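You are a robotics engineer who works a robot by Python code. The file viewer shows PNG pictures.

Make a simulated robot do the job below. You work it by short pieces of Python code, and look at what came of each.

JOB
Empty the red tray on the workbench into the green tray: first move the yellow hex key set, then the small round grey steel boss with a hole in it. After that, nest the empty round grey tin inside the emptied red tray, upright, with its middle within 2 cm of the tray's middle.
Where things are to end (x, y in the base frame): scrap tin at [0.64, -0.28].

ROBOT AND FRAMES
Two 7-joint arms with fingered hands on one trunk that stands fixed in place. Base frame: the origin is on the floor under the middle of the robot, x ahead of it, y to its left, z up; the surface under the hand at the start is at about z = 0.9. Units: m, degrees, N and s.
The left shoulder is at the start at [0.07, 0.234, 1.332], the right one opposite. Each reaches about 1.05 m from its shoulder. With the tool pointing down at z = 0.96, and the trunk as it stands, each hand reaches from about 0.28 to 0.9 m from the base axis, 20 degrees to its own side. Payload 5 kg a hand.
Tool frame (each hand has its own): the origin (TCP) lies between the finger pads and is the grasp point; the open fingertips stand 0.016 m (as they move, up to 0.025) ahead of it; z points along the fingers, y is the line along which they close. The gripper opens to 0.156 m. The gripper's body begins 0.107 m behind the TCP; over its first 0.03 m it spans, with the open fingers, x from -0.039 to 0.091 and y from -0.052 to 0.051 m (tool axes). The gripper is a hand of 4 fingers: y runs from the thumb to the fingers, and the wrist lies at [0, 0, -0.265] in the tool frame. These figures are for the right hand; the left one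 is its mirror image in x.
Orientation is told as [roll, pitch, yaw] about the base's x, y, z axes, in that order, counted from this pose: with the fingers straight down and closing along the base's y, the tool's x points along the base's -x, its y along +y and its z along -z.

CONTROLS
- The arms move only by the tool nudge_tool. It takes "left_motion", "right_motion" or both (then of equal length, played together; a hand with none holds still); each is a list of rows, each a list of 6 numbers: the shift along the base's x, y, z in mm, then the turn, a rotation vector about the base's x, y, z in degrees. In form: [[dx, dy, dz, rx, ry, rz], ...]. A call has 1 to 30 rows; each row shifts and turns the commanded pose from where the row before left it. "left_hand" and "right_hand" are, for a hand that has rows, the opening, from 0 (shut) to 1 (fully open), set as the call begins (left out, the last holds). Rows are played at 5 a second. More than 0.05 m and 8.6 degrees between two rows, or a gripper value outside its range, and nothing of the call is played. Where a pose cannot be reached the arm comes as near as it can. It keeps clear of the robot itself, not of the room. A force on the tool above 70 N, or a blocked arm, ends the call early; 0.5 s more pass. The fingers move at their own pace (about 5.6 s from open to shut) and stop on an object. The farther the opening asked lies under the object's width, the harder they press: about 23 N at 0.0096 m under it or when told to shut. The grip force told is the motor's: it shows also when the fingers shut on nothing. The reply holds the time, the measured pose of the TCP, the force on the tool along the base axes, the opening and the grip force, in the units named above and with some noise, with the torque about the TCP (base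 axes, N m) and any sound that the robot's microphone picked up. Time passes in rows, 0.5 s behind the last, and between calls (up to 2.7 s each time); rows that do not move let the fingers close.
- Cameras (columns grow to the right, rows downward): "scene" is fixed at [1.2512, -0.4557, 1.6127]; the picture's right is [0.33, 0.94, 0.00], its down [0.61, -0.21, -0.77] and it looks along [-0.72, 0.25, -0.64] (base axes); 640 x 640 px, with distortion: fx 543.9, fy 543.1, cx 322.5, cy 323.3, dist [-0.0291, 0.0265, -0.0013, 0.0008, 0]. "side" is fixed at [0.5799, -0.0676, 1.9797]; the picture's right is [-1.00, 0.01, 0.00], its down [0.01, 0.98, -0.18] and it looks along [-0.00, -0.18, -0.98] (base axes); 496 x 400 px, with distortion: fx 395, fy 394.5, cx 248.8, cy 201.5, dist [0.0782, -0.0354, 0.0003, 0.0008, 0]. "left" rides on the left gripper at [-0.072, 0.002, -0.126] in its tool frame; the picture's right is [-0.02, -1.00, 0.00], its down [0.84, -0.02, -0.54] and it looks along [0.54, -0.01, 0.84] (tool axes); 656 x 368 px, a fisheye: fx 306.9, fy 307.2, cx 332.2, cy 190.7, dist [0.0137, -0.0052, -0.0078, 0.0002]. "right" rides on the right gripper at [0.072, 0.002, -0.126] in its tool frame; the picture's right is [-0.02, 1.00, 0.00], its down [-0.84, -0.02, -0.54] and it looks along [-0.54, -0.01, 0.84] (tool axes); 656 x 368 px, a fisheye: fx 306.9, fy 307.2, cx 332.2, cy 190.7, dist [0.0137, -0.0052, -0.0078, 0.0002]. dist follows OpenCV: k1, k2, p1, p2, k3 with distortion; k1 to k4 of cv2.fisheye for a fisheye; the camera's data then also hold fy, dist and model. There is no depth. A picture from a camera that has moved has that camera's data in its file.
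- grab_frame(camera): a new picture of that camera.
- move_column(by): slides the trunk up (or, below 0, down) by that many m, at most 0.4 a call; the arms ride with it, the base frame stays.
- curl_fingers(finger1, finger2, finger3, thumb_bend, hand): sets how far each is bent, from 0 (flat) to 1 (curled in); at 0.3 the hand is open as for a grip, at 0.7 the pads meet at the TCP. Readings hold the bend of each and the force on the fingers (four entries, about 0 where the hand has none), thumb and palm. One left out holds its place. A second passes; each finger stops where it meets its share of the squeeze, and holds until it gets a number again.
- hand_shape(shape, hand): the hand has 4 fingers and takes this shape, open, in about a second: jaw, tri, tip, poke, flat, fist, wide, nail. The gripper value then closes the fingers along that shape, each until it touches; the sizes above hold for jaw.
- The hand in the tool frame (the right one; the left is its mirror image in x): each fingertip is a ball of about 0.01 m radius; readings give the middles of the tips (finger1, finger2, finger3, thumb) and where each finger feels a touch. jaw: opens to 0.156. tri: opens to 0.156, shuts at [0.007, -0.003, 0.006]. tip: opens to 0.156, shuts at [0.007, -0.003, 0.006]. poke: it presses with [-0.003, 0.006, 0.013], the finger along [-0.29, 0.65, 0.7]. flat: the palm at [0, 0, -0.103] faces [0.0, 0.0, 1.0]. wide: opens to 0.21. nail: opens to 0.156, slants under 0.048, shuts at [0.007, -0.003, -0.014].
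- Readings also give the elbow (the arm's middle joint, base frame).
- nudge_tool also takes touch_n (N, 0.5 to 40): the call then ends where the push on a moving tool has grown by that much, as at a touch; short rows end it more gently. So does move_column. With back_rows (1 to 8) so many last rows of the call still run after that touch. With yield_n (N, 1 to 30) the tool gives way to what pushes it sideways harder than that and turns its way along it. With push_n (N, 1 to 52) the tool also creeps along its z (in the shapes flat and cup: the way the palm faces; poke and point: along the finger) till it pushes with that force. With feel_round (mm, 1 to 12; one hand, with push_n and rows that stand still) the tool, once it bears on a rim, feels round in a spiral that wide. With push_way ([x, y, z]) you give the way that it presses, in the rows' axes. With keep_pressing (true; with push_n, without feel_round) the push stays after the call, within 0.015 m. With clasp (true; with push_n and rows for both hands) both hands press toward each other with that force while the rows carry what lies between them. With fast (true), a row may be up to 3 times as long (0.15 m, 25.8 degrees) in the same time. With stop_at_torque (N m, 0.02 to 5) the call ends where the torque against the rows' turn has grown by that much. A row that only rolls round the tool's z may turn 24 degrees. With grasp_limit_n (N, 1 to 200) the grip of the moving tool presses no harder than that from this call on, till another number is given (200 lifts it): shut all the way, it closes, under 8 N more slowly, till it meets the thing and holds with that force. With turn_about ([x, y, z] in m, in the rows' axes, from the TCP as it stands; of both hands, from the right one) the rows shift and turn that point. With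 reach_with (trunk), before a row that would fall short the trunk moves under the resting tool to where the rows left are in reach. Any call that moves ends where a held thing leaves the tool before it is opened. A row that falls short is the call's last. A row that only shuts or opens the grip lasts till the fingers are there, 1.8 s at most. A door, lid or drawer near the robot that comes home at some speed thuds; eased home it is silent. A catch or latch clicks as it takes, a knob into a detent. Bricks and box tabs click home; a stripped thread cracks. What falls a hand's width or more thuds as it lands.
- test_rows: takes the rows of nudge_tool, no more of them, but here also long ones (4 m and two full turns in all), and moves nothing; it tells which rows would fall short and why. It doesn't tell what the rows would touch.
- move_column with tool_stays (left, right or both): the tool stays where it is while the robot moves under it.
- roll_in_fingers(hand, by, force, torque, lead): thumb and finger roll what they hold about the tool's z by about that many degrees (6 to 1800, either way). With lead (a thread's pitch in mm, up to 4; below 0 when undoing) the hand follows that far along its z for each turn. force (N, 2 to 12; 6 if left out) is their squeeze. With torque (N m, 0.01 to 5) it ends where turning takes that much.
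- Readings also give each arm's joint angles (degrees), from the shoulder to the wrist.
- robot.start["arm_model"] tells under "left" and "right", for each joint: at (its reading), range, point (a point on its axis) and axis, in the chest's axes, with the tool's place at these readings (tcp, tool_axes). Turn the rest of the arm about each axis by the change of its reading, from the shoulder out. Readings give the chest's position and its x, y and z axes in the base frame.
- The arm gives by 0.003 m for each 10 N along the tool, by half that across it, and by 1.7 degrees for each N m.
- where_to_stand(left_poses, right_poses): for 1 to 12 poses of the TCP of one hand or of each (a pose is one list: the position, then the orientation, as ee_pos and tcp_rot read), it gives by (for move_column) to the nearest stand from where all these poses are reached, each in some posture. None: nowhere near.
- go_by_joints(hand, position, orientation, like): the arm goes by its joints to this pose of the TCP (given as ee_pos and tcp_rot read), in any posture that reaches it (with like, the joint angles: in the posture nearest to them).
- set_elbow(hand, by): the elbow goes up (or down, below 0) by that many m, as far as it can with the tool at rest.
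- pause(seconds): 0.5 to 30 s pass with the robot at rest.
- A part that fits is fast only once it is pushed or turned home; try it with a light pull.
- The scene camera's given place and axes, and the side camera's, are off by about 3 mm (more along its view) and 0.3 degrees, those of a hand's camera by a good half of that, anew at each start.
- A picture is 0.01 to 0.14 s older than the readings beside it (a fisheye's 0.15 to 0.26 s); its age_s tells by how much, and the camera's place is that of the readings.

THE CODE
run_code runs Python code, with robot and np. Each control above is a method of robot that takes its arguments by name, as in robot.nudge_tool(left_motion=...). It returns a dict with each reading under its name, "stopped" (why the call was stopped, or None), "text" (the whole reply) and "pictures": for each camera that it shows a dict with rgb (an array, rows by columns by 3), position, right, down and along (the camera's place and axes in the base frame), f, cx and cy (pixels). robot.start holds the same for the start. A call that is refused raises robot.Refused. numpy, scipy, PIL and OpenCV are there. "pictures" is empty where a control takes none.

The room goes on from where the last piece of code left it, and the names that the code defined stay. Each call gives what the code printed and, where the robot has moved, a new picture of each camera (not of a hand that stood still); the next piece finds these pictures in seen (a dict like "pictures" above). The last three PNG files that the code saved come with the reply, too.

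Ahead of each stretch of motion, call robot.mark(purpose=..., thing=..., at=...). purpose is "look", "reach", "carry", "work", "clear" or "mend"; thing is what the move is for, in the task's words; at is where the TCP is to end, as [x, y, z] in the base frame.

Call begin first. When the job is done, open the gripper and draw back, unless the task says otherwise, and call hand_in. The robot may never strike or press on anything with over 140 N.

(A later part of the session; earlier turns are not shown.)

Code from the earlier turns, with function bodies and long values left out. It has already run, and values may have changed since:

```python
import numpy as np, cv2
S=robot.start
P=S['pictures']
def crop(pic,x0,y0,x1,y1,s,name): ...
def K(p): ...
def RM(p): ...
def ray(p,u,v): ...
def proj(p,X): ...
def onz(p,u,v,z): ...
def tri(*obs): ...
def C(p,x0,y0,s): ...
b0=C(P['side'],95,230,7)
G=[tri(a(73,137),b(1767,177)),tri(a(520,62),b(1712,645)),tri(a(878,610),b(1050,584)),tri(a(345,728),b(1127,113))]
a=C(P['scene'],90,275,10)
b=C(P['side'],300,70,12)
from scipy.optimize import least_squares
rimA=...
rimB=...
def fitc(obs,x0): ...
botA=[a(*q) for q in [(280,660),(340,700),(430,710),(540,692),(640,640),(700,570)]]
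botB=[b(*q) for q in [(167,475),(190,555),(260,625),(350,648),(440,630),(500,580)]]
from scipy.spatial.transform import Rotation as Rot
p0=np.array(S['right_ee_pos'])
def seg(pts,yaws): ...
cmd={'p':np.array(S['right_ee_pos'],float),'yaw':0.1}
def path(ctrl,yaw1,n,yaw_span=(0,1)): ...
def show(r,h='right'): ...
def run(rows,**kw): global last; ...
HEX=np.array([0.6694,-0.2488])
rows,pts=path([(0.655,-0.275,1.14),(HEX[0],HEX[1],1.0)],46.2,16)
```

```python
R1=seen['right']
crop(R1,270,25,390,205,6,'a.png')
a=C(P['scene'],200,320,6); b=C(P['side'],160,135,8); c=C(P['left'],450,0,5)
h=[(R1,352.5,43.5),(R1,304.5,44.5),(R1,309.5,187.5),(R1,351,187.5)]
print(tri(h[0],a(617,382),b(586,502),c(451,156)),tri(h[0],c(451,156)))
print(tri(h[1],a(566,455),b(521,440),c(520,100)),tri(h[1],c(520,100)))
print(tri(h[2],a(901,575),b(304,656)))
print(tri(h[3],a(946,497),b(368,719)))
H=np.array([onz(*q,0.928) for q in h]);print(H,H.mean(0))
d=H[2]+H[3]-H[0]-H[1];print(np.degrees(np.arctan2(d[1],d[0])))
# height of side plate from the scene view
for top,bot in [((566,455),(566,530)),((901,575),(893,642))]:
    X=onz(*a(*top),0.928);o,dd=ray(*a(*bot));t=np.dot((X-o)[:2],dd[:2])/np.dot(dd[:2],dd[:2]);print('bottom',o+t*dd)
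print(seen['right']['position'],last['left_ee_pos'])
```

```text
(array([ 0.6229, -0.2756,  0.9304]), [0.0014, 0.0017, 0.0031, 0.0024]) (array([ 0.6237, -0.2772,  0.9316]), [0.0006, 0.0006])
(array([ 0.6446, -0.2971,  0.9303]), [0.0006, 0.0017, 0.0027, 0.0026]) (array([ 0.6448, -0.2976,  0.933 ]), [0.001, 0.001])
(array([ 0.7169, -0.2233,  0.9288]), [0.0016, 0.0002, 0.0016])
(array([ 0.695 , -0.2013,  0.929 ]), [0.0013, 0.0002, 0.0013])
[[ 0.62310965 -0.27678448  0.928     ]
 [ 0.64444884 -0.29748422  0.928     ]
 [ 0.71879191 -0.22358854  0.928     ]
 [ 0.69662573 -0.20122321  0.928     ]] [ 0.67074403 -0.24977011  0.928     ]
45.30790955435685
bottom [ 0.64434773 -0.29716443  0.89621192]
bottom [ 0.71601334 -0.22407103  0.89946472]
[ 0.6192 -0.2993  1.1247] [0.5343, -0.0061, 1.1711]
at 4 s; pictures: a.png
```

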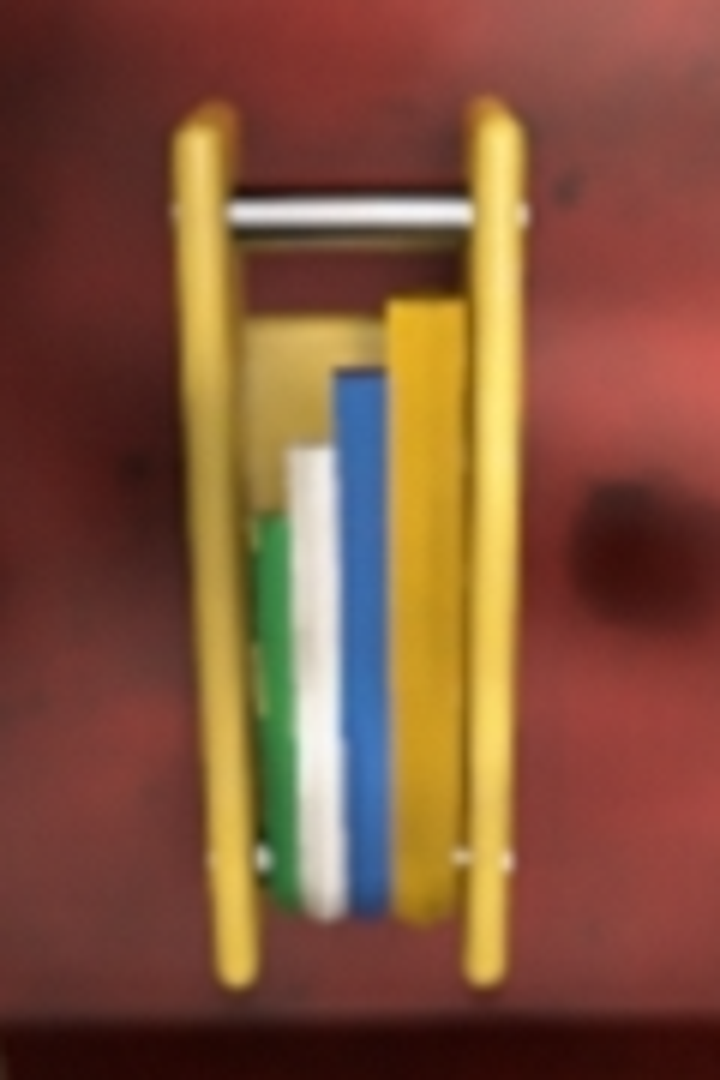

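```python
rows,pts=path([(0.670,-0.2495,0.9235)],45.6,7)
r=run(rows)
if not r['stopped'] and abs(r['right_wrist_force'][2])<4:
    r=run([[0.]*6],right_hand=0.12,grasp_limit_n=18)
```

```text
stopped None clock 5.5
clock: 5.5
right_ee_pos: [0.6702, -0.2487, 0.9224]
right_tcp_rot: [0.1, 0.4, 45.7]
right_wrist_force: [0.2, 0.3, -0.5]
right_torque: [-0.03, 0.0, 0.02]
right_opening: 0.066
right_gripper_force: 0.1
right_shape: jaw
right_bend: [0.53, 0.53, 0.53, 0.53]
right_finger forces: [0.1, 0.1, 0.0, 0.1, 0.0, 0.1]
right_fingertips: [[0.0217, 0.0423, 0.0063], [-0.0218, 0.0425, 0.0057], [-0.0211, -0.0416, 0.0055], [0.0225, -0.0434, 0.0063]]
right_joint angles: [-66.9, 146.5, 30.3, 77.5, -54.3, 53.6, 65.6]
right_elbow: [0.3589, -0.4144, 1.4245]
right joints allow a turn about the tool's z of: [100.0, -230.0]
trunk travel left (down, up): [-0.717, 0.223]
chest position: [0.001, 0.0002, 1.3312]
chest axes: [[1.0, 0.0, -0.0003], [0.0, 1.0, 0.0001], [0.0003, -0.0001, 1.0]]
stopped None clock 7.5
clock: 7.5
right_ee_pos: [0.6685, -0.2487, 0.9214]
right_tcp_rot: [0.1, 0.4, 45.7]
right_wrist_force: [0.7, 0.5, -0.4]
right_mean force: [-0.11, -0.04, 0.15]
right_torque: [-0.03, -0.02, -0.01]
right_opening: 0.0349
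right_gripper_force: 18.2
right_shape: jaw
right_bend: [0.63, 0.63, 0.62, 0.61]
right_finger forces: [15.3, 14.7, 15.5, 0.0, 14.6, 0.1]
right_fingertips: [[0.0219, 0.0234, 0.0046], [-0.0227, 0.0238, 0.0045], [-0.0221, -0.0243, 0.005], [0.0224, -0.0252, 0.0048]]
right_touch: [[0.0216, 0.0187, 0.005], [-0.0221, 0.0178, 0.0057], [-0.0226, -0.018, 0.0046], [0.0223, -0.0186, 0.0049]]
right_joint angles: [-66.8, 146.4, 30.2, 77.7, -54.4, 53.4, 65.7]
right_elbow: [0.3589, -0.4144, 1.4245]
right joints allow a turn about the tool's z of: [100.0, -230.0]
trunk travel left (down, up): [-0.717, 0.223]
chest position: [0.0011, 0.0001, 1.3312]
chest axes: [[1.0, 0.0, -0.0003], [0.0, 1.0, 0.0001], [0.0003, -0.0001, 1.0]]
at 8 s; pictures: scene, right, side
```

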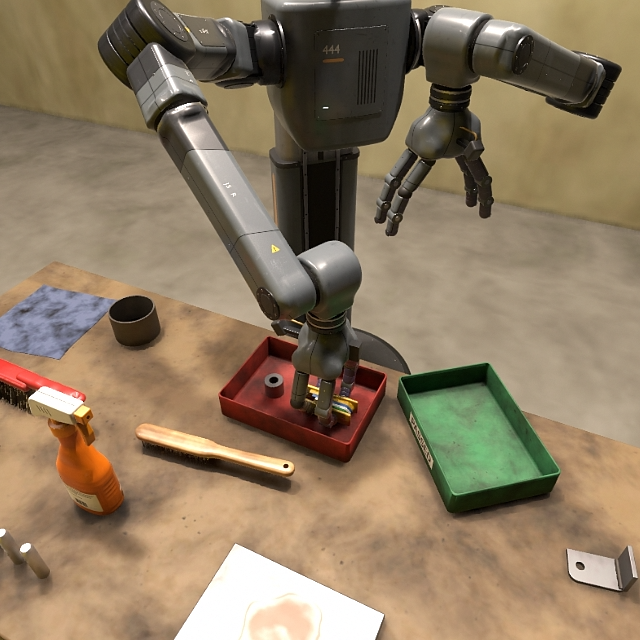

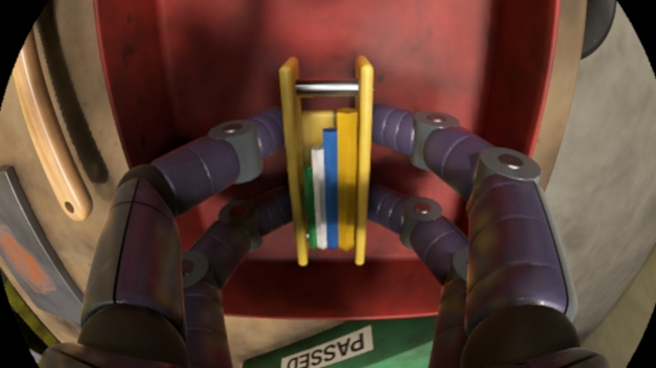

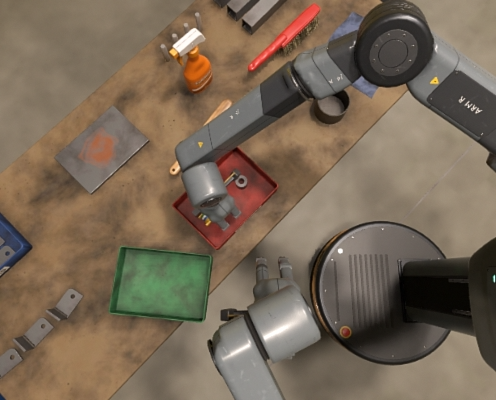

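```python
M=S['arm_model']['right']
def fk(q):
    pts=np.array(M['point']+[M['tcp']]);ax=np.array(M['axis'])
    for i in range(7):
        R=Rot.from_rotvec(ax[i]/np.linalg.norm(ax[i])*np.radians(q[i]-M['at'][i]))
        pts[i+1:]=R.apply(pts[i+1:]-pts[i])+pts[i]
        if i<6: ax[i+1:]=R.apply(ax[i+1:])
    return pts+np.array(last['chest position'])
q=list(last['right_joint angles'])
for j in (2,10,20,30,40,50):
    q[3]=j;p=fk(q);print(j,np.linalg.norm(p[5]-p[1]))
for t in [(0.793,-0.053),(0.80,-0.053),(0.805,-0.055)]:
    print(t,np.linalg.norm(np.array(t+(0.92+0.265,))-p[1]))
T1=(0.795,-0.053)
rows,pts=path([(cmd['p'][0],cmd['p'][1],1.03),(cmd['p'][0],cmd['p'][1],1.02),T1+(1.02,),T1+(1.03,),T1+(0.932,)],83.5,20,(0.15,0.8))
print(pts.round(3));print(np.abs(rows).max(0))
print(robot.test_rows(right_motion=rows+[[0,0,-12,0,0,0]])['text'])
```

```text
2 0.7770964035574988
10 0.7753737858893713
20 0.7679688849149283
30 0.7547853390830395
40 0.7359270244875576
50 0.7115429844550123
(0.793, -0.053) 0.7585046713730386
(0.8, -0.053) 0.7651718410338519
(0.805, -0.055) 0.7694720892857098
[[ 0.67  -0.25   0.924]
 [ 0.67  -0.249  0.928]
 [ 0.67  -0.249  0.936]
 [ 0.67  -0.249  0.948]
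 [ 0.671 -0.248  0.963]
 [ 0.673 -0.245  0.98 ]
 [ 0.68  -0.234  0.997]
 [ 0.69  -0.218  1.007]
 [ 0.703 -0.198  1.013]
 [ 0.717 -0.176  1.016]
 [ 0.731 -0.154  1.017]
 [ 0.745 -0.132  1.017]
 [ 0.759 -0.11   1.015]
 [ 0.771 -0.09   1.011]
 [ 0.783 -0.072  1.002]
 [ 0.791 -0.06   0.988]
 [ 0.794 -0.055  0.971]
 [ 0.795 -0.053  0.956]
 [ 0.795 -0.053  0.945]
 [ 0.795 -0.053  0.937]
 [ 0.795 -0.053  0.932]]
[14.06257697 22.10637099 17.41146319  0.          0.          4.31387407]
right hand would fall short: row 8, 9, 10, 11, 12, 13, 14, 15, 16, 17, 18, 20, 21 (row 8: joint 1, 2 at its end (1 is at the shoulder); short by 0.005 m and 1.0 degrees; another posture of the arm reaches the last pose; with reach_with the robot looks for a place from which the rows are in reach)
right fingertips at the last pose, as now bent (base frame): [[0.767, -0.071, 0.914], [0.772, -0.028, 0.914], [0.821, -0.033, 0.914], [0.816, -0.077, 0.914]]
at 8 s; pictures: scene, side
```

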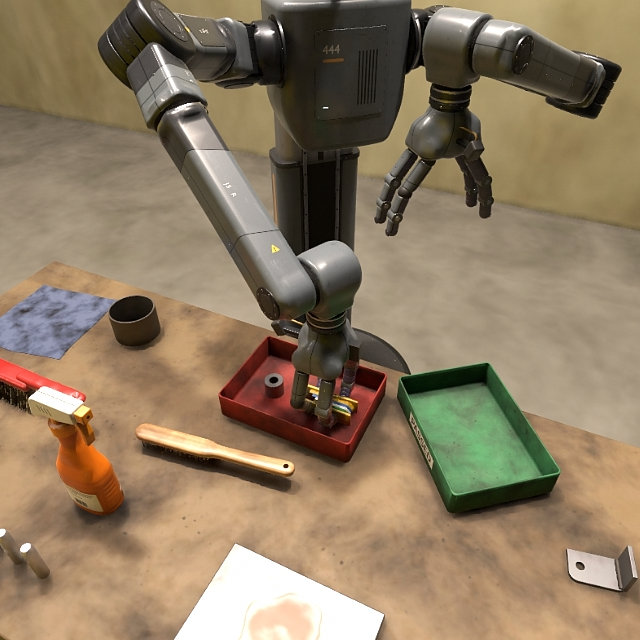

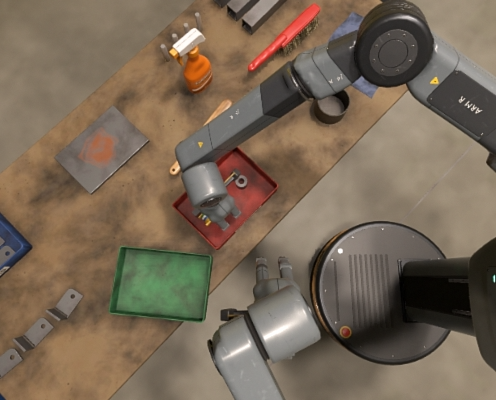

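```python
def fkR(q,M=M):
    pts=np.array(M['point']+[M['tcp']]);ax=np.array(M['axis']);Rt=Rot.identity()
    for i in range(7):
        R=Rot.from_rotvec(ax[i]/np.linalg.norm(ax[i])*np.radians(q[i]-M['at'][i]))
        pts[i+1:]=R.apply(pts[i+1:]-pts[i])+pts[i]
        if i<6: ax[i+1:]=R.apply(ax[i+1:])
        Rt=R*Rt
    return pts+np.array(last['chest position']),Rt
rng_=np.array(M['range'])
def ik(p,yaw,q0,w=1e-5):
    Rd=Rot.from_euler('z',yaw,degrees=True)
    def f(q):
        pts,R=fkR(q);return np.r_[pts[-1]-p,0.3*(R*Rd.inv()).as_rotvec(),w*(q-q0)]
    r=least_squares(f,np.clip(q0,rng_[:,0]+.1,rng_[:,1]-.1),bounds=(rng_[:,0],rng_[:,1]),x_scale=50)
    return r.x,np.linalg.norm(r.fun[:6])
qn=np.array(last['right_joint angles'])
print(fkR(qn)[0][-1],fkR(qn)[1].as_euler('xyz',degrees=True))
qa,e=ik(np.array([.67,-.25,1.06]),45.6,qn);print('lifted',qa.round(),e)
for q3 in (-140,-110,-90,-60,-30,0,30,60,90):
    qb,e=ik(np.array([.795,-.053,1.04]),83.5,np.array([80,0,q3,30,-80,80,20.]))
    W=[fkR(qa+(qb-qa)*t) for t in np.linspace(0,1,11)]
    X=np.array([w[0][-1] for w in W]);dev=np.linalg.norm(X-np.linspace(X[0],X[-1],11),axis=1).max()
    tilt=max(np.degrees(np.arccos(np.clip(w[1].apply([0,0,1])[2],-1,1))) for w in W)
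    print(qb.round(),round(e,4),'dev',dev.round(2),'zmin',X[:,2].min().round(2),'tilt',round(tilt),X[5].round(2))
p=cmd['p']
print(robot.test_rows(right_motion=[[float(x) for x in q] for q in seg([p,(p[0],p[1],1.0),T1+(1.0,),T1+(.92,)],[45.6,45.6,83.5,83.5])])['text'])
for via in [(0.55,-0.25,1.02),(0.5,-0.3,1.02),(0.45,-0.33,1.02),(0.42,-0.35,1.02),(0.40,-0.33,1.0),(0.45,-0.42,1.02),(0.48,-0.5,1.02),(0.36,-0.35,1.02)]:
    print(via,robot.test_rows(right_motion=[[float(x) for x in q] for q in seg([p,(p[0],p[1],1.0),via,T1+(1.0,),T1+(.92,)],[45.6,45.6,60,83.5,83.5])])['text'].split('\n')[0])
```

```text
[ 0.66943802 -0.24869075  0.92168848] [ 0.0660359   0.20751306 45.63751903]
lifted [-53. 143.  31.  82. -53.  65.  66.] 3.4223443564492025e-07
[  97.    7. -119.   34.  -62.   81.   29.] 0.0 dev 0.54 zmin 0.82 tilt 40 [ 0.55 -0.57  0.87]
[  93.    9. -105.   33.  -77.   84.   30.] 0.0 dev 0.55 zmin 0.83 tilt 36 [ 0.55 -0.6   0.89]
[ 89.   9. -95.  33. -86.  87.  30.] 0.0 dev 0.56 zmin 0.84 tilt 33 [ 0.55 -0.62  0.9 ]
[  85.    9.  -80.   33. -100.   91.   30.] 0.0 dev 0.57 zmin 0.84 tilt 29 [ 0.55 -0.65  0.91]
[  80.    8.  -66.   34. -114.   94.   29.] 0.0 dev 0.58 zmin 0.85 tilt 25 [ 0.55 -0.67  0.93]
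[  76.    6.  -52.   35. -128.   98.   28.] 0.0 dev 0.59 zmin 0.85 tilt 22 [ 0.55 -0.69  0.94]
[  72.    4.  -39.   37. -141.  101.   26.] 0.0 dev 0.6 zmin 0.85 tilt 19 [ 0.55 -0.71  0.96]
[  69.    1.  -28.   38. -153.  104.   23.] 0.0 dev 0.61 zmin 0.85 tilt 16 [ 0.55 -0.72  0.96]
[ 89. -10. 147.   2.  33.  90.  15.] 0.0239 dev 1.23 zmin 0.77 tilt 171 [-0.02 -0.95  1.58]
right hand would fall short: row 2, 3 (row 2: joint 1, 2 at its end (1 is at the shoulder); short by 0.182 m and 30.0 degrees; another posture of the arm reaches the last pose; with reach_with the robot looks for a place from which the rows are in reach)
right fingertips at the last pose, as now bent (base frame): [[0.767, -0.071, 0.914], [0.772, -0.028, 0.914], [0.821, -0.033, 0.914], [0.816, -0.077, 0.914]]
(0.55, -0.25, 1.02) right hand would fall short: row 3, 4 (row 3: joint 1, 2 at its end (1 is at the shoulder); short by 0.165 m and 12.0 degrees; another posture of the arm reaches the last pose; with reach_with the robot looks for a place from which the rows are in reach)
(0.5, -0.3, 1.02) right hand would fall short: row 3, 4 (row 3: joint 1, 2 at its end (1 is at the shoulder); short by 0.167 m and 10.0 degrees; another posture of the arm reaches the last pose; with reach_with the robot looks for a place from which the rows are in reach)
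(0.45, -0.33, 1.02) right hand would fall short: row 3, 4 (row 3: joint 1, 2 at its end (1 is at the shoulder); short by 0.167 m and 9.0 degrees; another posture of the arm reaches the last pose; with reach_with the robot looks for a place from which the rows are in reach)
(0.42, -0.35, 1.02) right hand would fall short: row 3, 4 (row 3: joint 1, 2 at its end (1 is at the shoulder); short by 0.165 m and 8.0 degrees; another posture of the arm reaches the last pose; with reach_with the robot looks for a place from which the rows are in reach)
(0.4, -0.33, 1.0) right hand would fall short: row 3, 4 (row 3: joint 1, 2 at its end (1 is at the shoulder); short by 0.168 m and 8.0 degrees; another posture of the arm reaches the last pose; with reach_with the robot looks for a place from which the rows are in reach)
(0.45, -0.42, 1.02) right hand would fall short: row 3, 4 (row 3: joint 1, 2 at its end (1 is at the shoulder); short by 0.167 m and 7.0 degrees; another posture of the arm reaches the last pose; with reach_with the robot looks for a place from which the rows are in reach)
(0.48, -0.5, 1.02) every row is in reach
(0.36, -0.35, 1.02) right hand would fall short: row 3, 4 (row 3: joint 1, 2 at its end (1 is at the shoulder); short by 0.166 m and 7.0 degrees; another posture of the arm reaches the last pose; with reach_with the robot looks for a place from which the rows are in reach)
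at 8 s; pictures: scene, side
```

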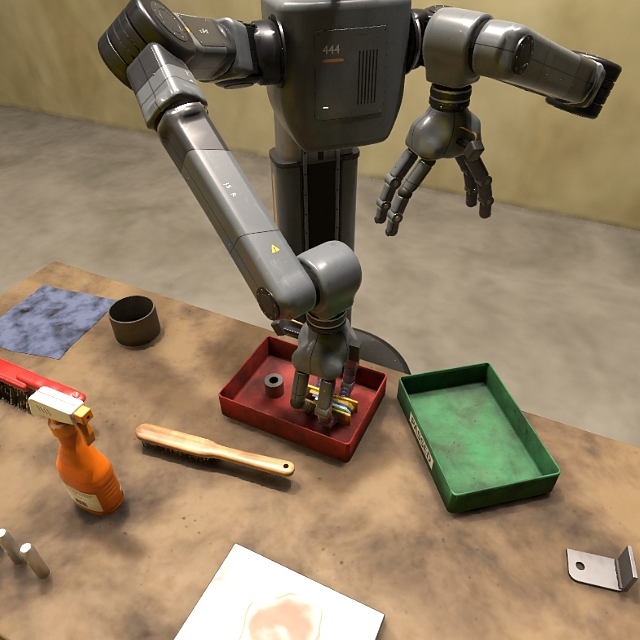

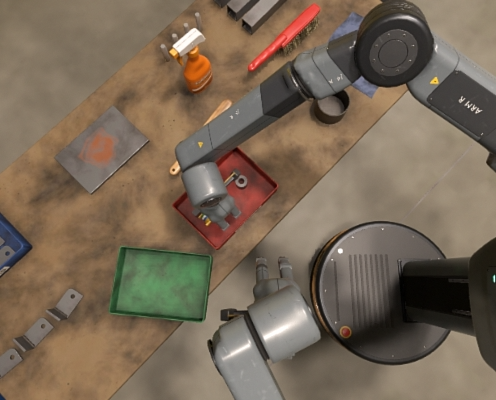

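```python
import time
t0=time.time()
p=cmd['p'].copy()
def ok(rows): return robot.test_rows(right_motion=[[float(x) for x in q] for q in rows])['text'].startswith('every')
for z in (1.0,1.06):
    print('z',z)
    for y in (-0.36,-0.40,-0.44,-0.48,-0.52,-0.56):
        s=''
        for x in (0.36,0.39,0.42,0.45,0.48,0.51,0.54):
            s+=' Y' if ok(seg([p,(p[0],p[1],1.0),(x,y,z),T1+(1.0,),T1+(.92,)],[45.6,45.6,45.6,83.5,83.5])) else ' .'
        print(y,s,round(time.time()-t0))
        if time.time()-t0>100: break
    if time.time()-t0>60: break
```

```text
z 1.0
-0.36  . . . . . . . 1
-0.4  . . . . . . . 2
-0.44  . . . . . . . 3
-0.48  . . . . . . . 3
-0.52  . . . . Y . . 4
-0.56  . . Y . . Y . 5
z 1.06
-0.36  . . . . . . . 6
-0.4  . . . . . . . 7
-0.44  . . . . . . . 8
-0.48  . . . . . . . 9
-0.52  . . . . . . . 10
-0.56  . . . . . Y . 11
at 8 s; pictures: scene, side
```

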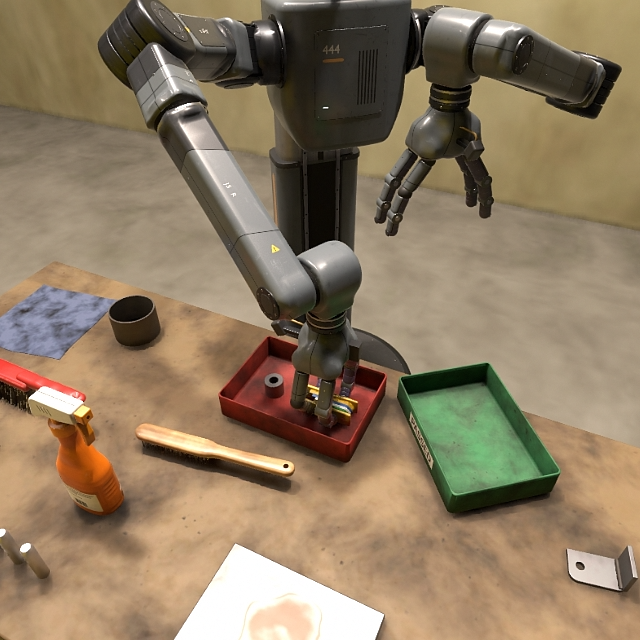

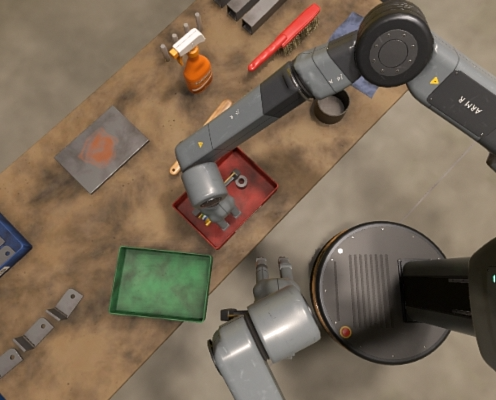

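```python
qa,e=ik(np.array([.67,-.25,1.04]),45.6,qn);print(qa.round())
def ik2(p,yaw,q2,q0):
    Rd=Rot.from_euler('z',yaw,degrees=True)
    def f(q):
        pts,R=fkR(q);return np.r_[pts[-1]-p,0.3*(R*Rd.inv()).as_rotvec(),0.003*(q[1]-q2)]
    r=least_squares(f,q0,bounds=(rng_[:,0],rng_[:,1]),x_scale=50);return r.x,np.linalg.norm(r.fun)
def sweep(qa,qb,n=13):
    W=[fkR(qa+(qb-qa)*t) for t in np.linspace(0,1,n)]
    X=np.array([w[0][-1] for w in W]);dev=np.linalg.norm(X-np.linspace(X[0],X[-1],n),axis=1).max()
    tilt=max(np.degrees(np.arccos(np.clip(w[1].apply([0,0,1])[2],-1,1))) for w in W)
    return X,dev,tilt,np.linalg.norm(np.diff(X,axis=0),axis=1).sum()
for B in [(0.44,-0.37,1.04),(0.47,-0.34,1.04),(0.42,-0.31,1.04),(0.5,-0.3,1.04)]:
  for q2 in (75,65,55):
    qb,e=ik2(np.array(B),60,q2,np.array([20,q2,-20,115,-100,90,50.]))
    X,dev,tilt,L=sweep(qa,qb)
    print(B,qb.round(),round(e,4),'dev %.2f zmin %.2f ymin %.2f tilt %d L %.2f'%(dev,X[:,2].min(),X[:,1].min(),tilt,L),X[6].round(2),'elbow',fkR(qb)[0][3].round(2))
print('spray top',tri((P['scene'],57,398),(P['side'],188,41)),'base',onz(P['side'],198,82,0.9))
```

```text
[-55. 143.  31.  82. -53.  63.  66.]
(0.44, -0.37, 1.04) [ -19.   75.   22.  121. -101.   99.   54.] 0.0 dev 0.09 zmin 1.04 ymin -0.40 tilt 5 L 0.31 [ 0.52 -0.4   1.05] elbow [ 0.07 -0.58  1.25]
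(0.44, -0.37, 1.04) [ -10.   65.   18.  121. -109.  107.   52.] 0.0 dev 0.13 zmin 1.04 ymin -0.43 tilt 6 L 0.36 [ 0.51 -0.43  1.06] elbow [ 0.08 -0.56  1.19]
(0.44, -0.37, 1.04) [  -6.   55.   18.  122. -116.  115.   48.] 0.0014 dev 0.15 zmin 1.04 ymin -0.45 tilt 6 L 0.40 [ 0.5  -0.45  1.06] elbow [ 0.08 -0.53  1.14]
(0.47, -0.34, 1.04) [  10.   75.   -8.  117. -102.   99.   59.] 0.0 dev 0.17 zmin 1.04 ymin -0.46 tilt 6 L 0.42 [ 0.52 -0.46  1.07] elbow [ 0.12 -0.57  1.24]
(0.47, -0.34, 1.04) [   7.   65.    0.  118. -109.  107.   56.] 0.0 dev 0.18 zmin 1.03 ymin -0.46 tilt 6 L 0.44 [ 0.51 -0.46  1.07] elbow [ 0.12 -0.55  1.19]
(0.47, -0.34, 1.04) [   6.   55.    5.  118. -117.  115.   52.] 0.0012 dev 0.19 zmin 1.03 ymin -0.47 tilt 7 L 0.46 [ 0.5  -0.47  1.06] elbow [ 0.12 -0.52  1.14]
(0.42, -0.31, 1.04) [  -6.   75.    7.  127. -102.   99.   64.] 0.0 dev 0.13 zmin 1.04 ymin -0.40 tilt 7 L 0.37 [ 0.5  -0.4   1.05] elbow [ 0.09 -0.57  1.24]
(0.42, -0.31, 1.04) [  -4.   65.    8.  127. -108.  108.   62.] 0.0 dev 0.15 zmin 1.03 ymin -0.42 tilt 8 L 0.40 [ 0.49 -0.42  1.05] elbow [ 0.09 -0.55  1.19]
(0.42, -0.31, 1.04) [  -3.   56.   10.  128. -115.  115.   58.] 0.0022 dev 0.16 zmin 1.03 ymin -0.43 tilt 9 L 0.43 [ 0.48 -0.43  1.05] elbow [ 0.09 -0.53  1.14]
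(0.5, -0.3, 1.04) [ 49.  75. -48. 113. -99.  95.  64.] 0.0 dev 0.26 zmin 1.03 ymin -0.52 tilt 7 L 0.60 [ 0.51 -0.52  1.08] elbow [ 0.17 -0.57  1.27]
(0.5, -0.3, 1.04) [  27.   65.  -22.  114. -108.  105.   62.] 0.0 dev 0.23 zmin 1.03 ymin -0.49 tilt 6 L 0.54 [ 0.51 -0.49  1.07] elbow [ 0.17 -0.55  1.2 ]
(0.5, -0.3, 1.04) [  20.   55.  -10.  114. -117.  114.   58.] 0.0 dev 0.23 zmin 1.02 ymin -0.49 tilt 7 L 0.54 [ 0.5  -0.49  1.06] elbow [ 0.17 -0.52  1.15]
spray top (array([ 0.7175, -0.6178,  1.1134]), [0.0006, 0.0006]) base [ 0.72102046 -0.62466162  0.9       ]
at 8 s; pictures: none, as the robot has not moved
```

```python
B=np.array([0.455,-0.35,1.025])
qb,e=ik2(B,55,70,np.array([5,70,0,118,-105,100,60.]));print(qb.round(1),e)
robot.mark(purpose='carry',thing='yellow hex key set',at=[0.795,-0.053,0.922])
rows,pts=path([(cmd['p'][0],cmd['p'][1],1.025)],45.6,7)
r=run(rows)
X,dev,tilt,L=sweep(np.array(r['right_joint angles']),qb);print(X.round(3),dev,tilt)
if not r['stopped'] and r['right_opening']>0.03 and X[:,2].min()>1.01 and dev<0.19:
    robot.mark(purpose='mend',thing='yellow hex key set',at=[float(x) for x in B])
    try:
        r=robot.go_by_joints(hand='right',position=[float(x) for x in B],orientation=[0,0,55],like=[float(x) for x in qb]);last=r;show(r)
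        cmd['p']=B.copy();cmd['yaw']=55.
    except robot.Refused as ex: print('refused',ex)
```

```text
[  -3.1   70.     5.9  119.2 -106.5  101.7   60.9] 6.557321208584992e-09
stopped None clock 9.4
clock: 9.4
right_ee_pos: [0.6686, -0.2491, 1.0237]
right_tcp_rot: [0.0, 0.1, 45.7]
right_wrist_force: [0.0, -0.4, -1.9]
right_torque: [-0.03, -0.03, 0.0]
right_opening: 0.0349
right_gripper_force: 17.8
right_shape: jaw
right_bend: [0.63, 0.63, 0.62, 0.61]
right_finger forces: [15.3, 14.7, 15.3, 0.1, 14.5, 0.0]
right_fingertips: [[0.0219, 0.0234, 0.0046], [-0.0227, 0.0238, 0.0045], [-0.0221, -0.0243, 0.005], [0.0224, -0.0252, 0.0048]]
right_touch: [[0.0221, 0.0184, 0.0051], [-0.0219, 0.0179, 0.0052], [-0.0221, -0.0178, 0.0043], [0.0216, -0.0178, 0.0046]]
right_joint angles: [-55.5, 144.3, 29.8, 82.0, -52.6, 61.2, 65.6]
right_elbow: [0.3272, -0.4258, 1.4755]
right joints allow a turn about the tool's z of: [100.0, -240.0]
trunk travel left (down, up): [-0.717, 0.223]
chest position: [0.0012, 0.0001, 1.3311]
chest axes: [[1.0, 0.0, -0.0004], [0.0, 1.0, 0.0002], [0.0004, -0.0002, 1.0]]
[[ 0.669 -0.248  1.024]
 [ 0.648 -0.302  1.039]
 [ 0.622 -0.348  1.049]
 [ 0.594 -0.384  1.055]
 [ 0.565 -0.411  1.056]
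 [ 0.538 -0.428  1.054]
 [ 0.513 -0.437  1.049]
 [ 0.493 -0.438  1.042]
 [ 0.476 -0.432  1.035]
 [ 0.464 -0.419  1.028]
 [ 0.457 -0.4    1.024]
 [ 0.454 -0.377  1.022]
 [ 0.455 -0.35   1.025]] 0.1486272586686098 6.615423905498844
stopped None clock 15.0
clock: 15.0
right_ee_pos: [0.4545, -0.3505, 1.0265]
right_tcp_rot: [0.0, 0.1, 54.8]
right_wrist_force: [0.3, -0.2, -1.5]
right_torque: [-0.04, 0.02, 0.02]
right_opening: 0.0349
right_gripper_force: 17.8
right_shape: jaw
right_bend: [0.63, 0.63, 0.62, 0.61]
right_finger forces: [15.6, 14.5, 15.4, 0.1, 14.9, 0.0]
right_fingertips: [[0.0219, 0.0234, 0.0046], [-0.0227, 0.0238, 0.0045], [-0.0221, -0.0243, 0.005], [0.0224, -0.0252, 0.0048]]
right_touch: [[0.0218, 0.018, 0.005], [-0.0226, 0.0184, 0.0059], [-0.0226, -0.0186, 0.0051], [0.0222, -0.0175, 0.0053]]
right_joint angles: [-2.8, 71.5, 5.0, 119.1, -105.4, 100.6, 61.6]
right_elbow: [0.0965, -0.5671, 1.2166]
trunk travel left (down, up): [-0.717, 0.223]
chest position: [0.0011, 0.0, 1.3309]
chest axes: [[1.0, 0.0, -0.0004], [0.0, 1.0, 0.0002], [0.0004, -0.0002, 1.0]]
at 15 s; pictures: scene, right, side
```

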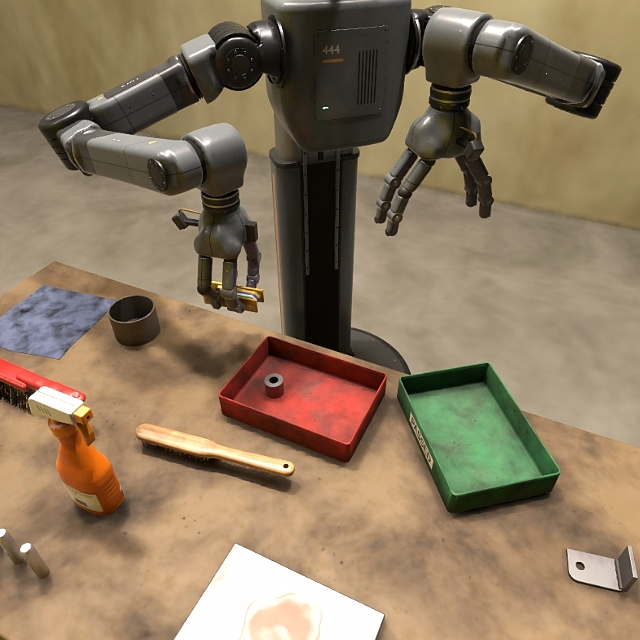

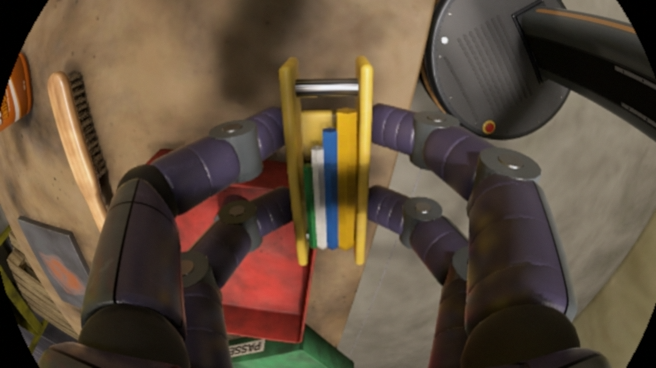

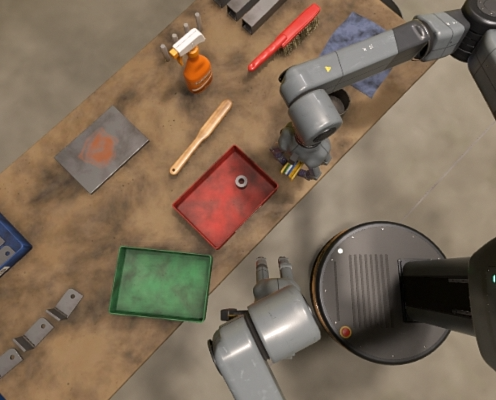

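```python
T1=(0.797,-0.052)
rows,pts=path([(0.66,-0.27,1.025),(0.785,-0.09,1.03),T1+(1.03,),T1+(1.02,),T1+(0.936,)],83.5,20,(0.0,0.75))
print(pts.round(3));print(np.abs(rows).max(0))
t=robot.test_rows(right_motion=rows+[[0,0,-16,0,0,0]])['text'];print(t)
if t.startswith('every'):
    robot.mark(purpose='carry',thing='yellow hex key set',at=[T1[0],T1[1],0.922])
    r=run(rows)
```

```text
[[ 0.455 -0.35   1.025]
 [ 0.461 -0.348  1.025]
 [ 0.472 -0.343  1.025]
 [ 0.488 -0.336  1.025]
 [ 0.508 -0.326  1.025]
 [ 0.532 -0.313  1.025]
 [ 0.558 -0.297  1.025]
 [ 0.586 -0.278  1.026]
 [ 0.615 -0.256  1.026]
 [ 0.645 -0.231  1.026]
 [ 0.674 -0.205  1.027]
 [ 0.701 -0.177  1.027]
 [ 0.727 -0.149  1.027]
 [ 0.751 -0.121  1.026]
 [ 0.771 -0.094  1.023]
 [ 0.787 -0.069  1.015]
 [ 0.795 -0.055  0.994]
 [ 0.797 -0.052  0.972]
 [ 0.797 -0.052  0.955]
 [ 0.797 -0.052  0.943]
 [ 0.797 -0.052  0.936]]
[29.4023385  28.19449075 22.10231657  0.          0.          2.81141661]
every row is in reach
right fingertips at the last pose, as now bent (base frame): [[0.77, -0.071, 0.915], [0.775, -0.027, 0.915], [0.824, -0.033, 0.915], [0.819, -0.077, 0.915]]
stopped None clock 19.5
clock: 19.5
right_ee_pos: [0.7978, -0.0516, 0.9356]
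right_tcp_rot: [-0.1, 0.0, 83.6]
right_wrist_force: [0.4, 0.3, -2.8]
right_torque: [-0.01, -0.01, -0.01]
right_opening: 0.0348
right_gripper_force: 17.6
right_shape: jaw
right_bend: [0.63, 0.63, 0.62, 0.61]
right_finger forces: [15.1, 14.2, 15.5, 0.1, 13.5, 0.1]
right_fingertips: [[0.0219, 0.0234, 0.0046], [-0.0227, 0.0238, 0.0045], [-0.0221, -0.0243, 0.005], [0.0224, -0.0252, 0.0048]]
right_touch: [[0.0218, 0.0185, 0.0053], [-0.0215, 0.0183, 0.0057], [-0.0211, -0.0177, 0.0057], [0.0215, -0.0182, 0.005]]
right_joint angles: [71.5, 3.3, -54.6, 27.3, -128.4, 87.7, 25.2]
right_elbow: [0.4086, -0.2261, 1.2358]
right joints allow a turn about the tool's z of: [150.0, -190.0]
trunk travel left (down, up): [-0.717, 0.223]
chest position: [0.0001, -0.0003, 1.3296]
chest axes: [[1.0, 0.0, -0.0004], [0.0, 1.0, 0.0001], [0.0004, -0.0001, 1.0]]
at 19 s; pictures: scene, right, side
```

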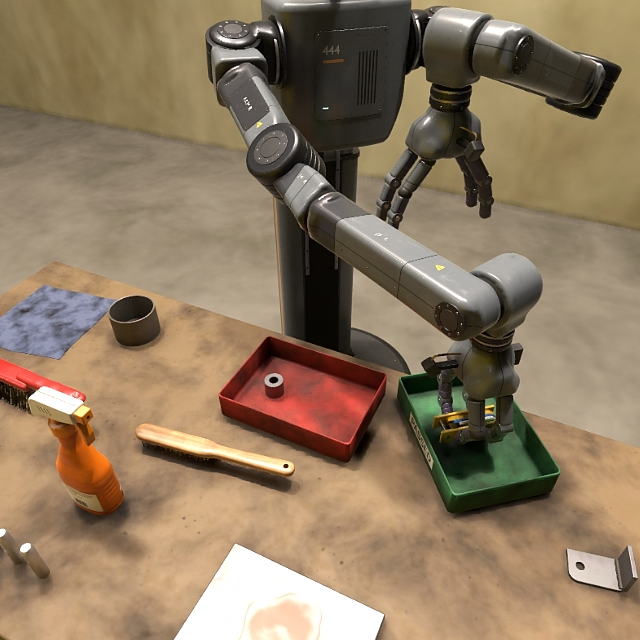

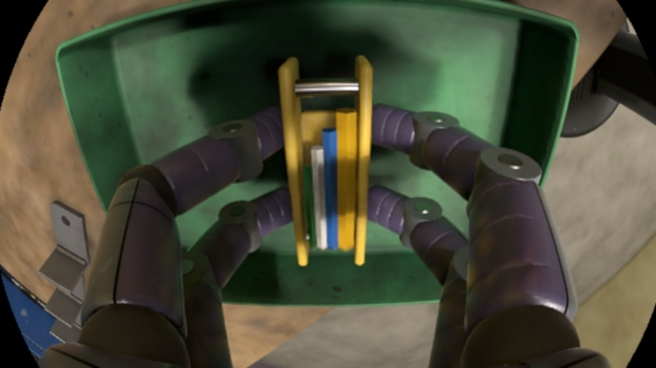

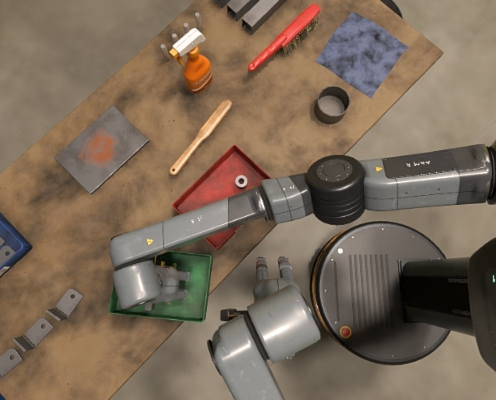

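```python
r=run([[0,0,-d,0,0,0] for d in (4,4,3,2,1.5,1.5,1.5,1.5)],touch_n=3)
```

```text
stopped stopped in row 7 (right hand): the force on the tool changed by as much as was asked; the commanded pose now lies on the row's line, as far along as the tool got clock 21.4
clock: 21.4
right_ee_pos: [0.7973, -0.0509, 0.9215]
right_tcp_rot: [-0.2, 0.1, 83.6]
right_wrist_force: [0.1, -0.1, -2.5]
right_torque: [-0.02, 0.02, -0.02]
right_opening: 0.0349
right_gripper_force: 18.2
right_shape: jaw
right_bend: [0.63, 0.63, 0.62, 0.61]
right_finger forces: [15.5, 14.0, 15.6, 0.0, 14.0, 0.0]
right_fingertips: [[0.0219, 0.0234, 0.0046], [-0.0227, 0.0238, 0.0045], [-0.0221, -0.0243, 0.005], [0.0224, -0.0252, 0.0048]]
right_touch: [[0.0217, 0.0175, 0.0048], [-0.0219, 0.018, 0.0056], [-0.0218, -0.0176, 0.0047], [0.0218, -0.0185, 0.0049]]
right_joint angles: [71.1, 2.4, -54.8, 25.1, -128.6, 86.1, 24.5]
right_elbow: [0.4095, -0.2212, 1.2364]
right joints allow a turn about the tool's z of: [150.0, -190.0]
trunk travel left (down, up): [-0.717, 0.223]
chest position: [0.0001, -0.0001, 1.3296]
chest axes: [[1.0, 0.0, -0.0004], [0.0, 1.0, 0.0], [0.0004, 0.0, 1.0]]
stopped in row 7 (right hand): the force on the tool changed by as much as was asked; the commanded pose now lies on the row's line, as far along as the tool got
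at 21 s; pictures: scene, right, side
```

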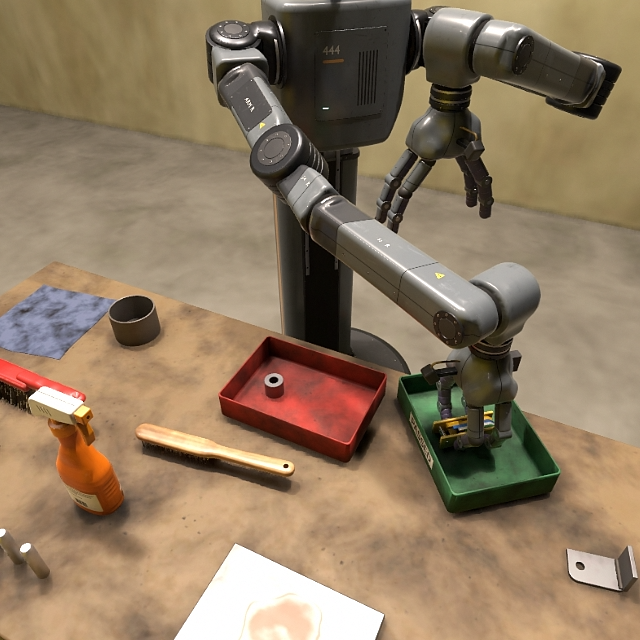

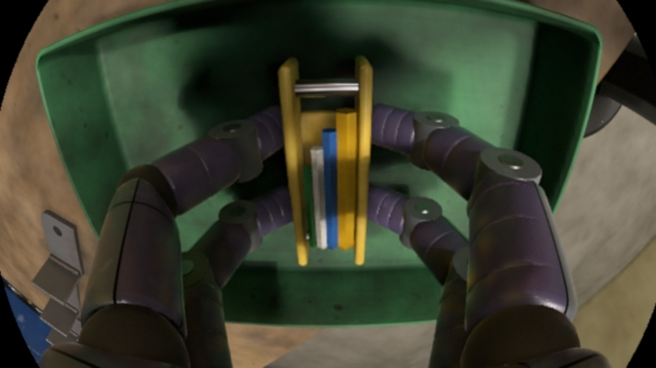

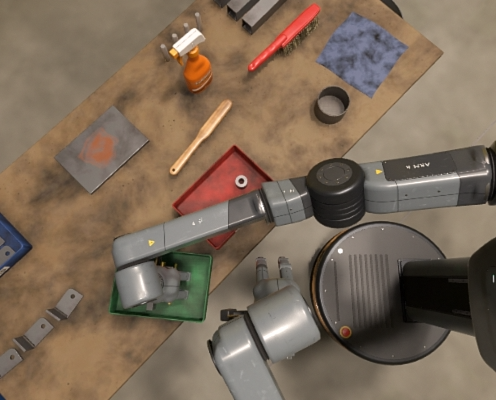

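```python
robot.mark(purpose='clear',thing='yellow hex key set',at=[0.797,-0.052,0.995])
r=robot.nudge_tool(right_motion=[[0.]*6],right_hand=0.38);print(r['right_opening'],r['stopped'])
rows,pts=path([(cmd['p'][0],cmd['p'][1],0.995)],83.6,5)
r=run(rows)
BOSS=np.array([0.6003,-0.3212])
robot.mark(purpose='reach',thing='small round grey steel boss',at=[0.600,-0.321,0.925])
r=robot.hand_shape(shape='tri',hand='right');show(r)
rows,pts=path([(0.72,-0.16,1.03),(BOSS[0],BOSS[1],0.995)],46,16)
t=robot.test_rows(right_motion=rows+[[0,0,-70,0,0,0],[0,0,80,0,0,0],[132,275,0,0,0,-52],[0,0,-80,0,0,0]])['text'];print(t)
if t.startswith('every'): r=run(rows,right_hand=0.40)
```

```text
0.0585 None
stopped None clock 24.7
clock: 24.7
right_ee_pos: [0.7974, -0.0521, 0.994]
right_tcp_rot: [-0.2, 0.0, 83.7]
right_wrist_force: [-0.1, 0.1, 0.4]
right_torque: [0.0, -0.02, -0.02]
right_opening: 0.0579
right_gripper_force: 0.1
right_shape: jaw
right_bend: [0.55, 0.55, 0.55, 0.55]
right_finger forces: [0.1, 0.0, 0.1, 0.0, 0.0, 0.0]
right_fingertips: [[0.0214, 0.0398, 0.0068], [-0.0219, 0.0402, 0.0054], [-0.0223, -0.0395, 0.0064], [0.0222, -0.0394, 0.0064]]
right_joint angles: [74.4, 5.6, -55.0, 32.3, -126.4, 93.0, 27.1]
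right_elbow: [0.4134, -0.241, 1.2531]
right joints allow a turn about the tool's z of: [150.0, -200.0]
trunk travel left (down, up): [-0.717, 0.223]
chest position: [0.0003, -0.0004, 1.3309]
chest axes: [[1.0, 0.0, -0.0001], [0.0, 1.0, -0.0001], [0.0001, 0.0001, 1.0]]
stopped None clock 25.6
clock: 25.6
right_ee_pos: [0.7975, -0.052, 0.9936]
right_tcp_rot: [-0.1, 0.0, 83.7]
right_wrist_force: [0.7, 0.2, 0.2]
right_torque: [0.0, 0.01, 0.02]
right_opening: 0.1471
right_gripper_force: 0.0
right_shape: tri
right_bend: [0.31, 0.3, 0.3, 0.33]
right_finger forces: [0.1, 0.0, 0.1, 0.1, 0.1, 0.0]
right_fingertips: [[0.0223, 0.0867, 0.0068], [-0.0219, 0.0865, 0.0075], [-0.0219, -0.087, 0.007], [0.0215, -0.0855, 0.0068]]
right_joint angles: [74.4, 5.5, -55.0, 32.1, -126.5, 93.0, 27.0]
right_elbow: [0.4153, -0.2409, 1.2574]
trunk travel left (down, up): [-0.717, 0.223]
chest position: [0.0005, -0.0005, 1.3309]
chest axes: [[1.0, 0.0, -0.0003], [0.0, 1.0, 0.0], [0.0003, 0.0, 1.0]]
every row is in reach
right fingertips at the last pose, as now bent (base frame): [[0.719, 0.041, 0.917], [0.763, 0.037, 0.917], [0.745, -0.136, 0.917], [0.701, -0.132, 0.917]]
stopped None clock 29.4
clock: 29.4
right_ee_pos: [0.6002, -0.324, 0.994]
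right_tcp_rot: [-0.2, -0.3, 45.8]
right_wrist_force: [0.3, -0.4, -0.9]
right_torque: [0.0, -0.02, 0.0]
right_opening: 0.0611
right_gripper_force: 0.1
right_shape: tri
right_bend: [0.54, 0.54, 0.54, 0.54]
right_finger forces: [0.0, 0.0, 0.0, 0.0, 0.0, 0.1]
right_fingertips: [[0.0218, 0.0402, 0.0062], [-0.0217, 0.0405, 0.0065], [-0.0222, -0.0404, 0.0069], [0.0222, -0.0413, 0.0073]]
right_joint angles: [45.3, 59.2, -41.8, 93.5, -110.8, 98.2, 67.7]
right_elbow: [0.2276, -0.525, 1.2055]
right joints allow a turn about the tool's z of: [110.0, -240.0]
trunk travel left (down, up): [-0.717, 0.223]
chest position: [0.0003, -0.0008, 1.3308]
chest axes: [[1.0, 0.0, -0.0001], [0.0, 1.0, 0.0002], [0.0001, -0.0002, 1.0]]
at 29 s; pictures: scene, right, side
```

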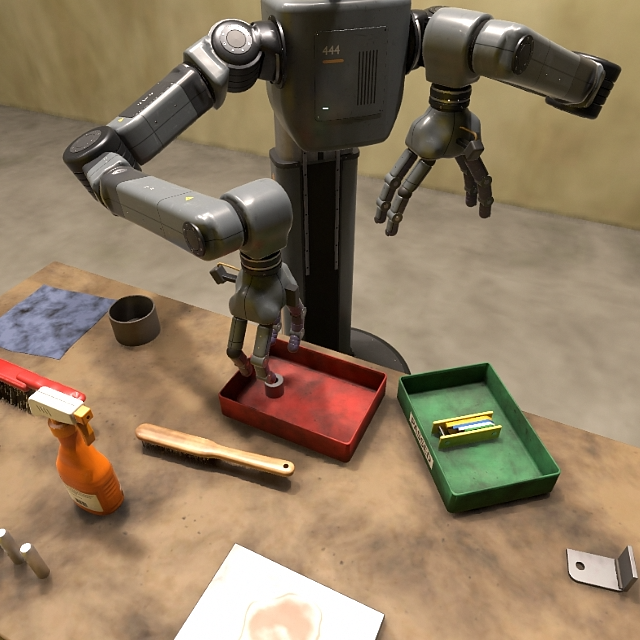

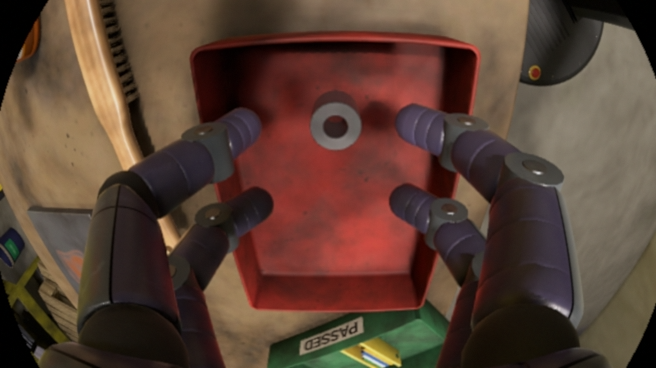

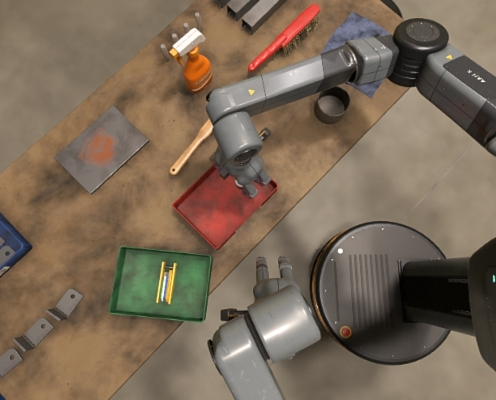

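```python
g=robot.grab_frame(camera='right');R2=g['pictures']['right'];print(g.get('right_ee_pos'),g.get('right_tcp_rot'),R2['position'],seen['right']['position'])
crop(R2,296,80,376,160,12,'a.png')
a=C(P['scene'],200,320,6); b=C(P['side'],160,135,8); c=C(P['left'],450,0,5)
print(tri((R2,335.5,126),a(443,359),b(651,369),c(564,275)),tri((R2,335.5,126),c(564,275)),tri((R2,335.5,126),a(443,359)))
for z in (0.928,0.933):
    print(onz(R2,335.5,126,z),np.linalg.norm(onz(R2,310.5,126,z)-onz(R2,361,126,z)))
print(cmd)
```

```text
None None [ 0.548  -0.3742  1.1206] [ 0.548  -0.3742  1.1206]
(array([ 0.5997, -0.3208,  0.9329]), [0.0012, 0.0018, 0.0024, 0.003]) (array([ 0.5997, -0.3224,  0.9345]), [0.0014, 0.0014]) (array([ 0.5994, -0.3202,  0.9303]), [0.0007, 0.0007])
[ 0.60002023 -0.32030422  0.928     ] 0.033799596895969695
[ 0.59866975 -0.32170338  0.933     ] 0.03292214110946999
{'p': array([ 0.6003, -0.3212,  0.995 ]), 'yaw': np.float64(46.0)}
at 29 s; pictures: a.png
```

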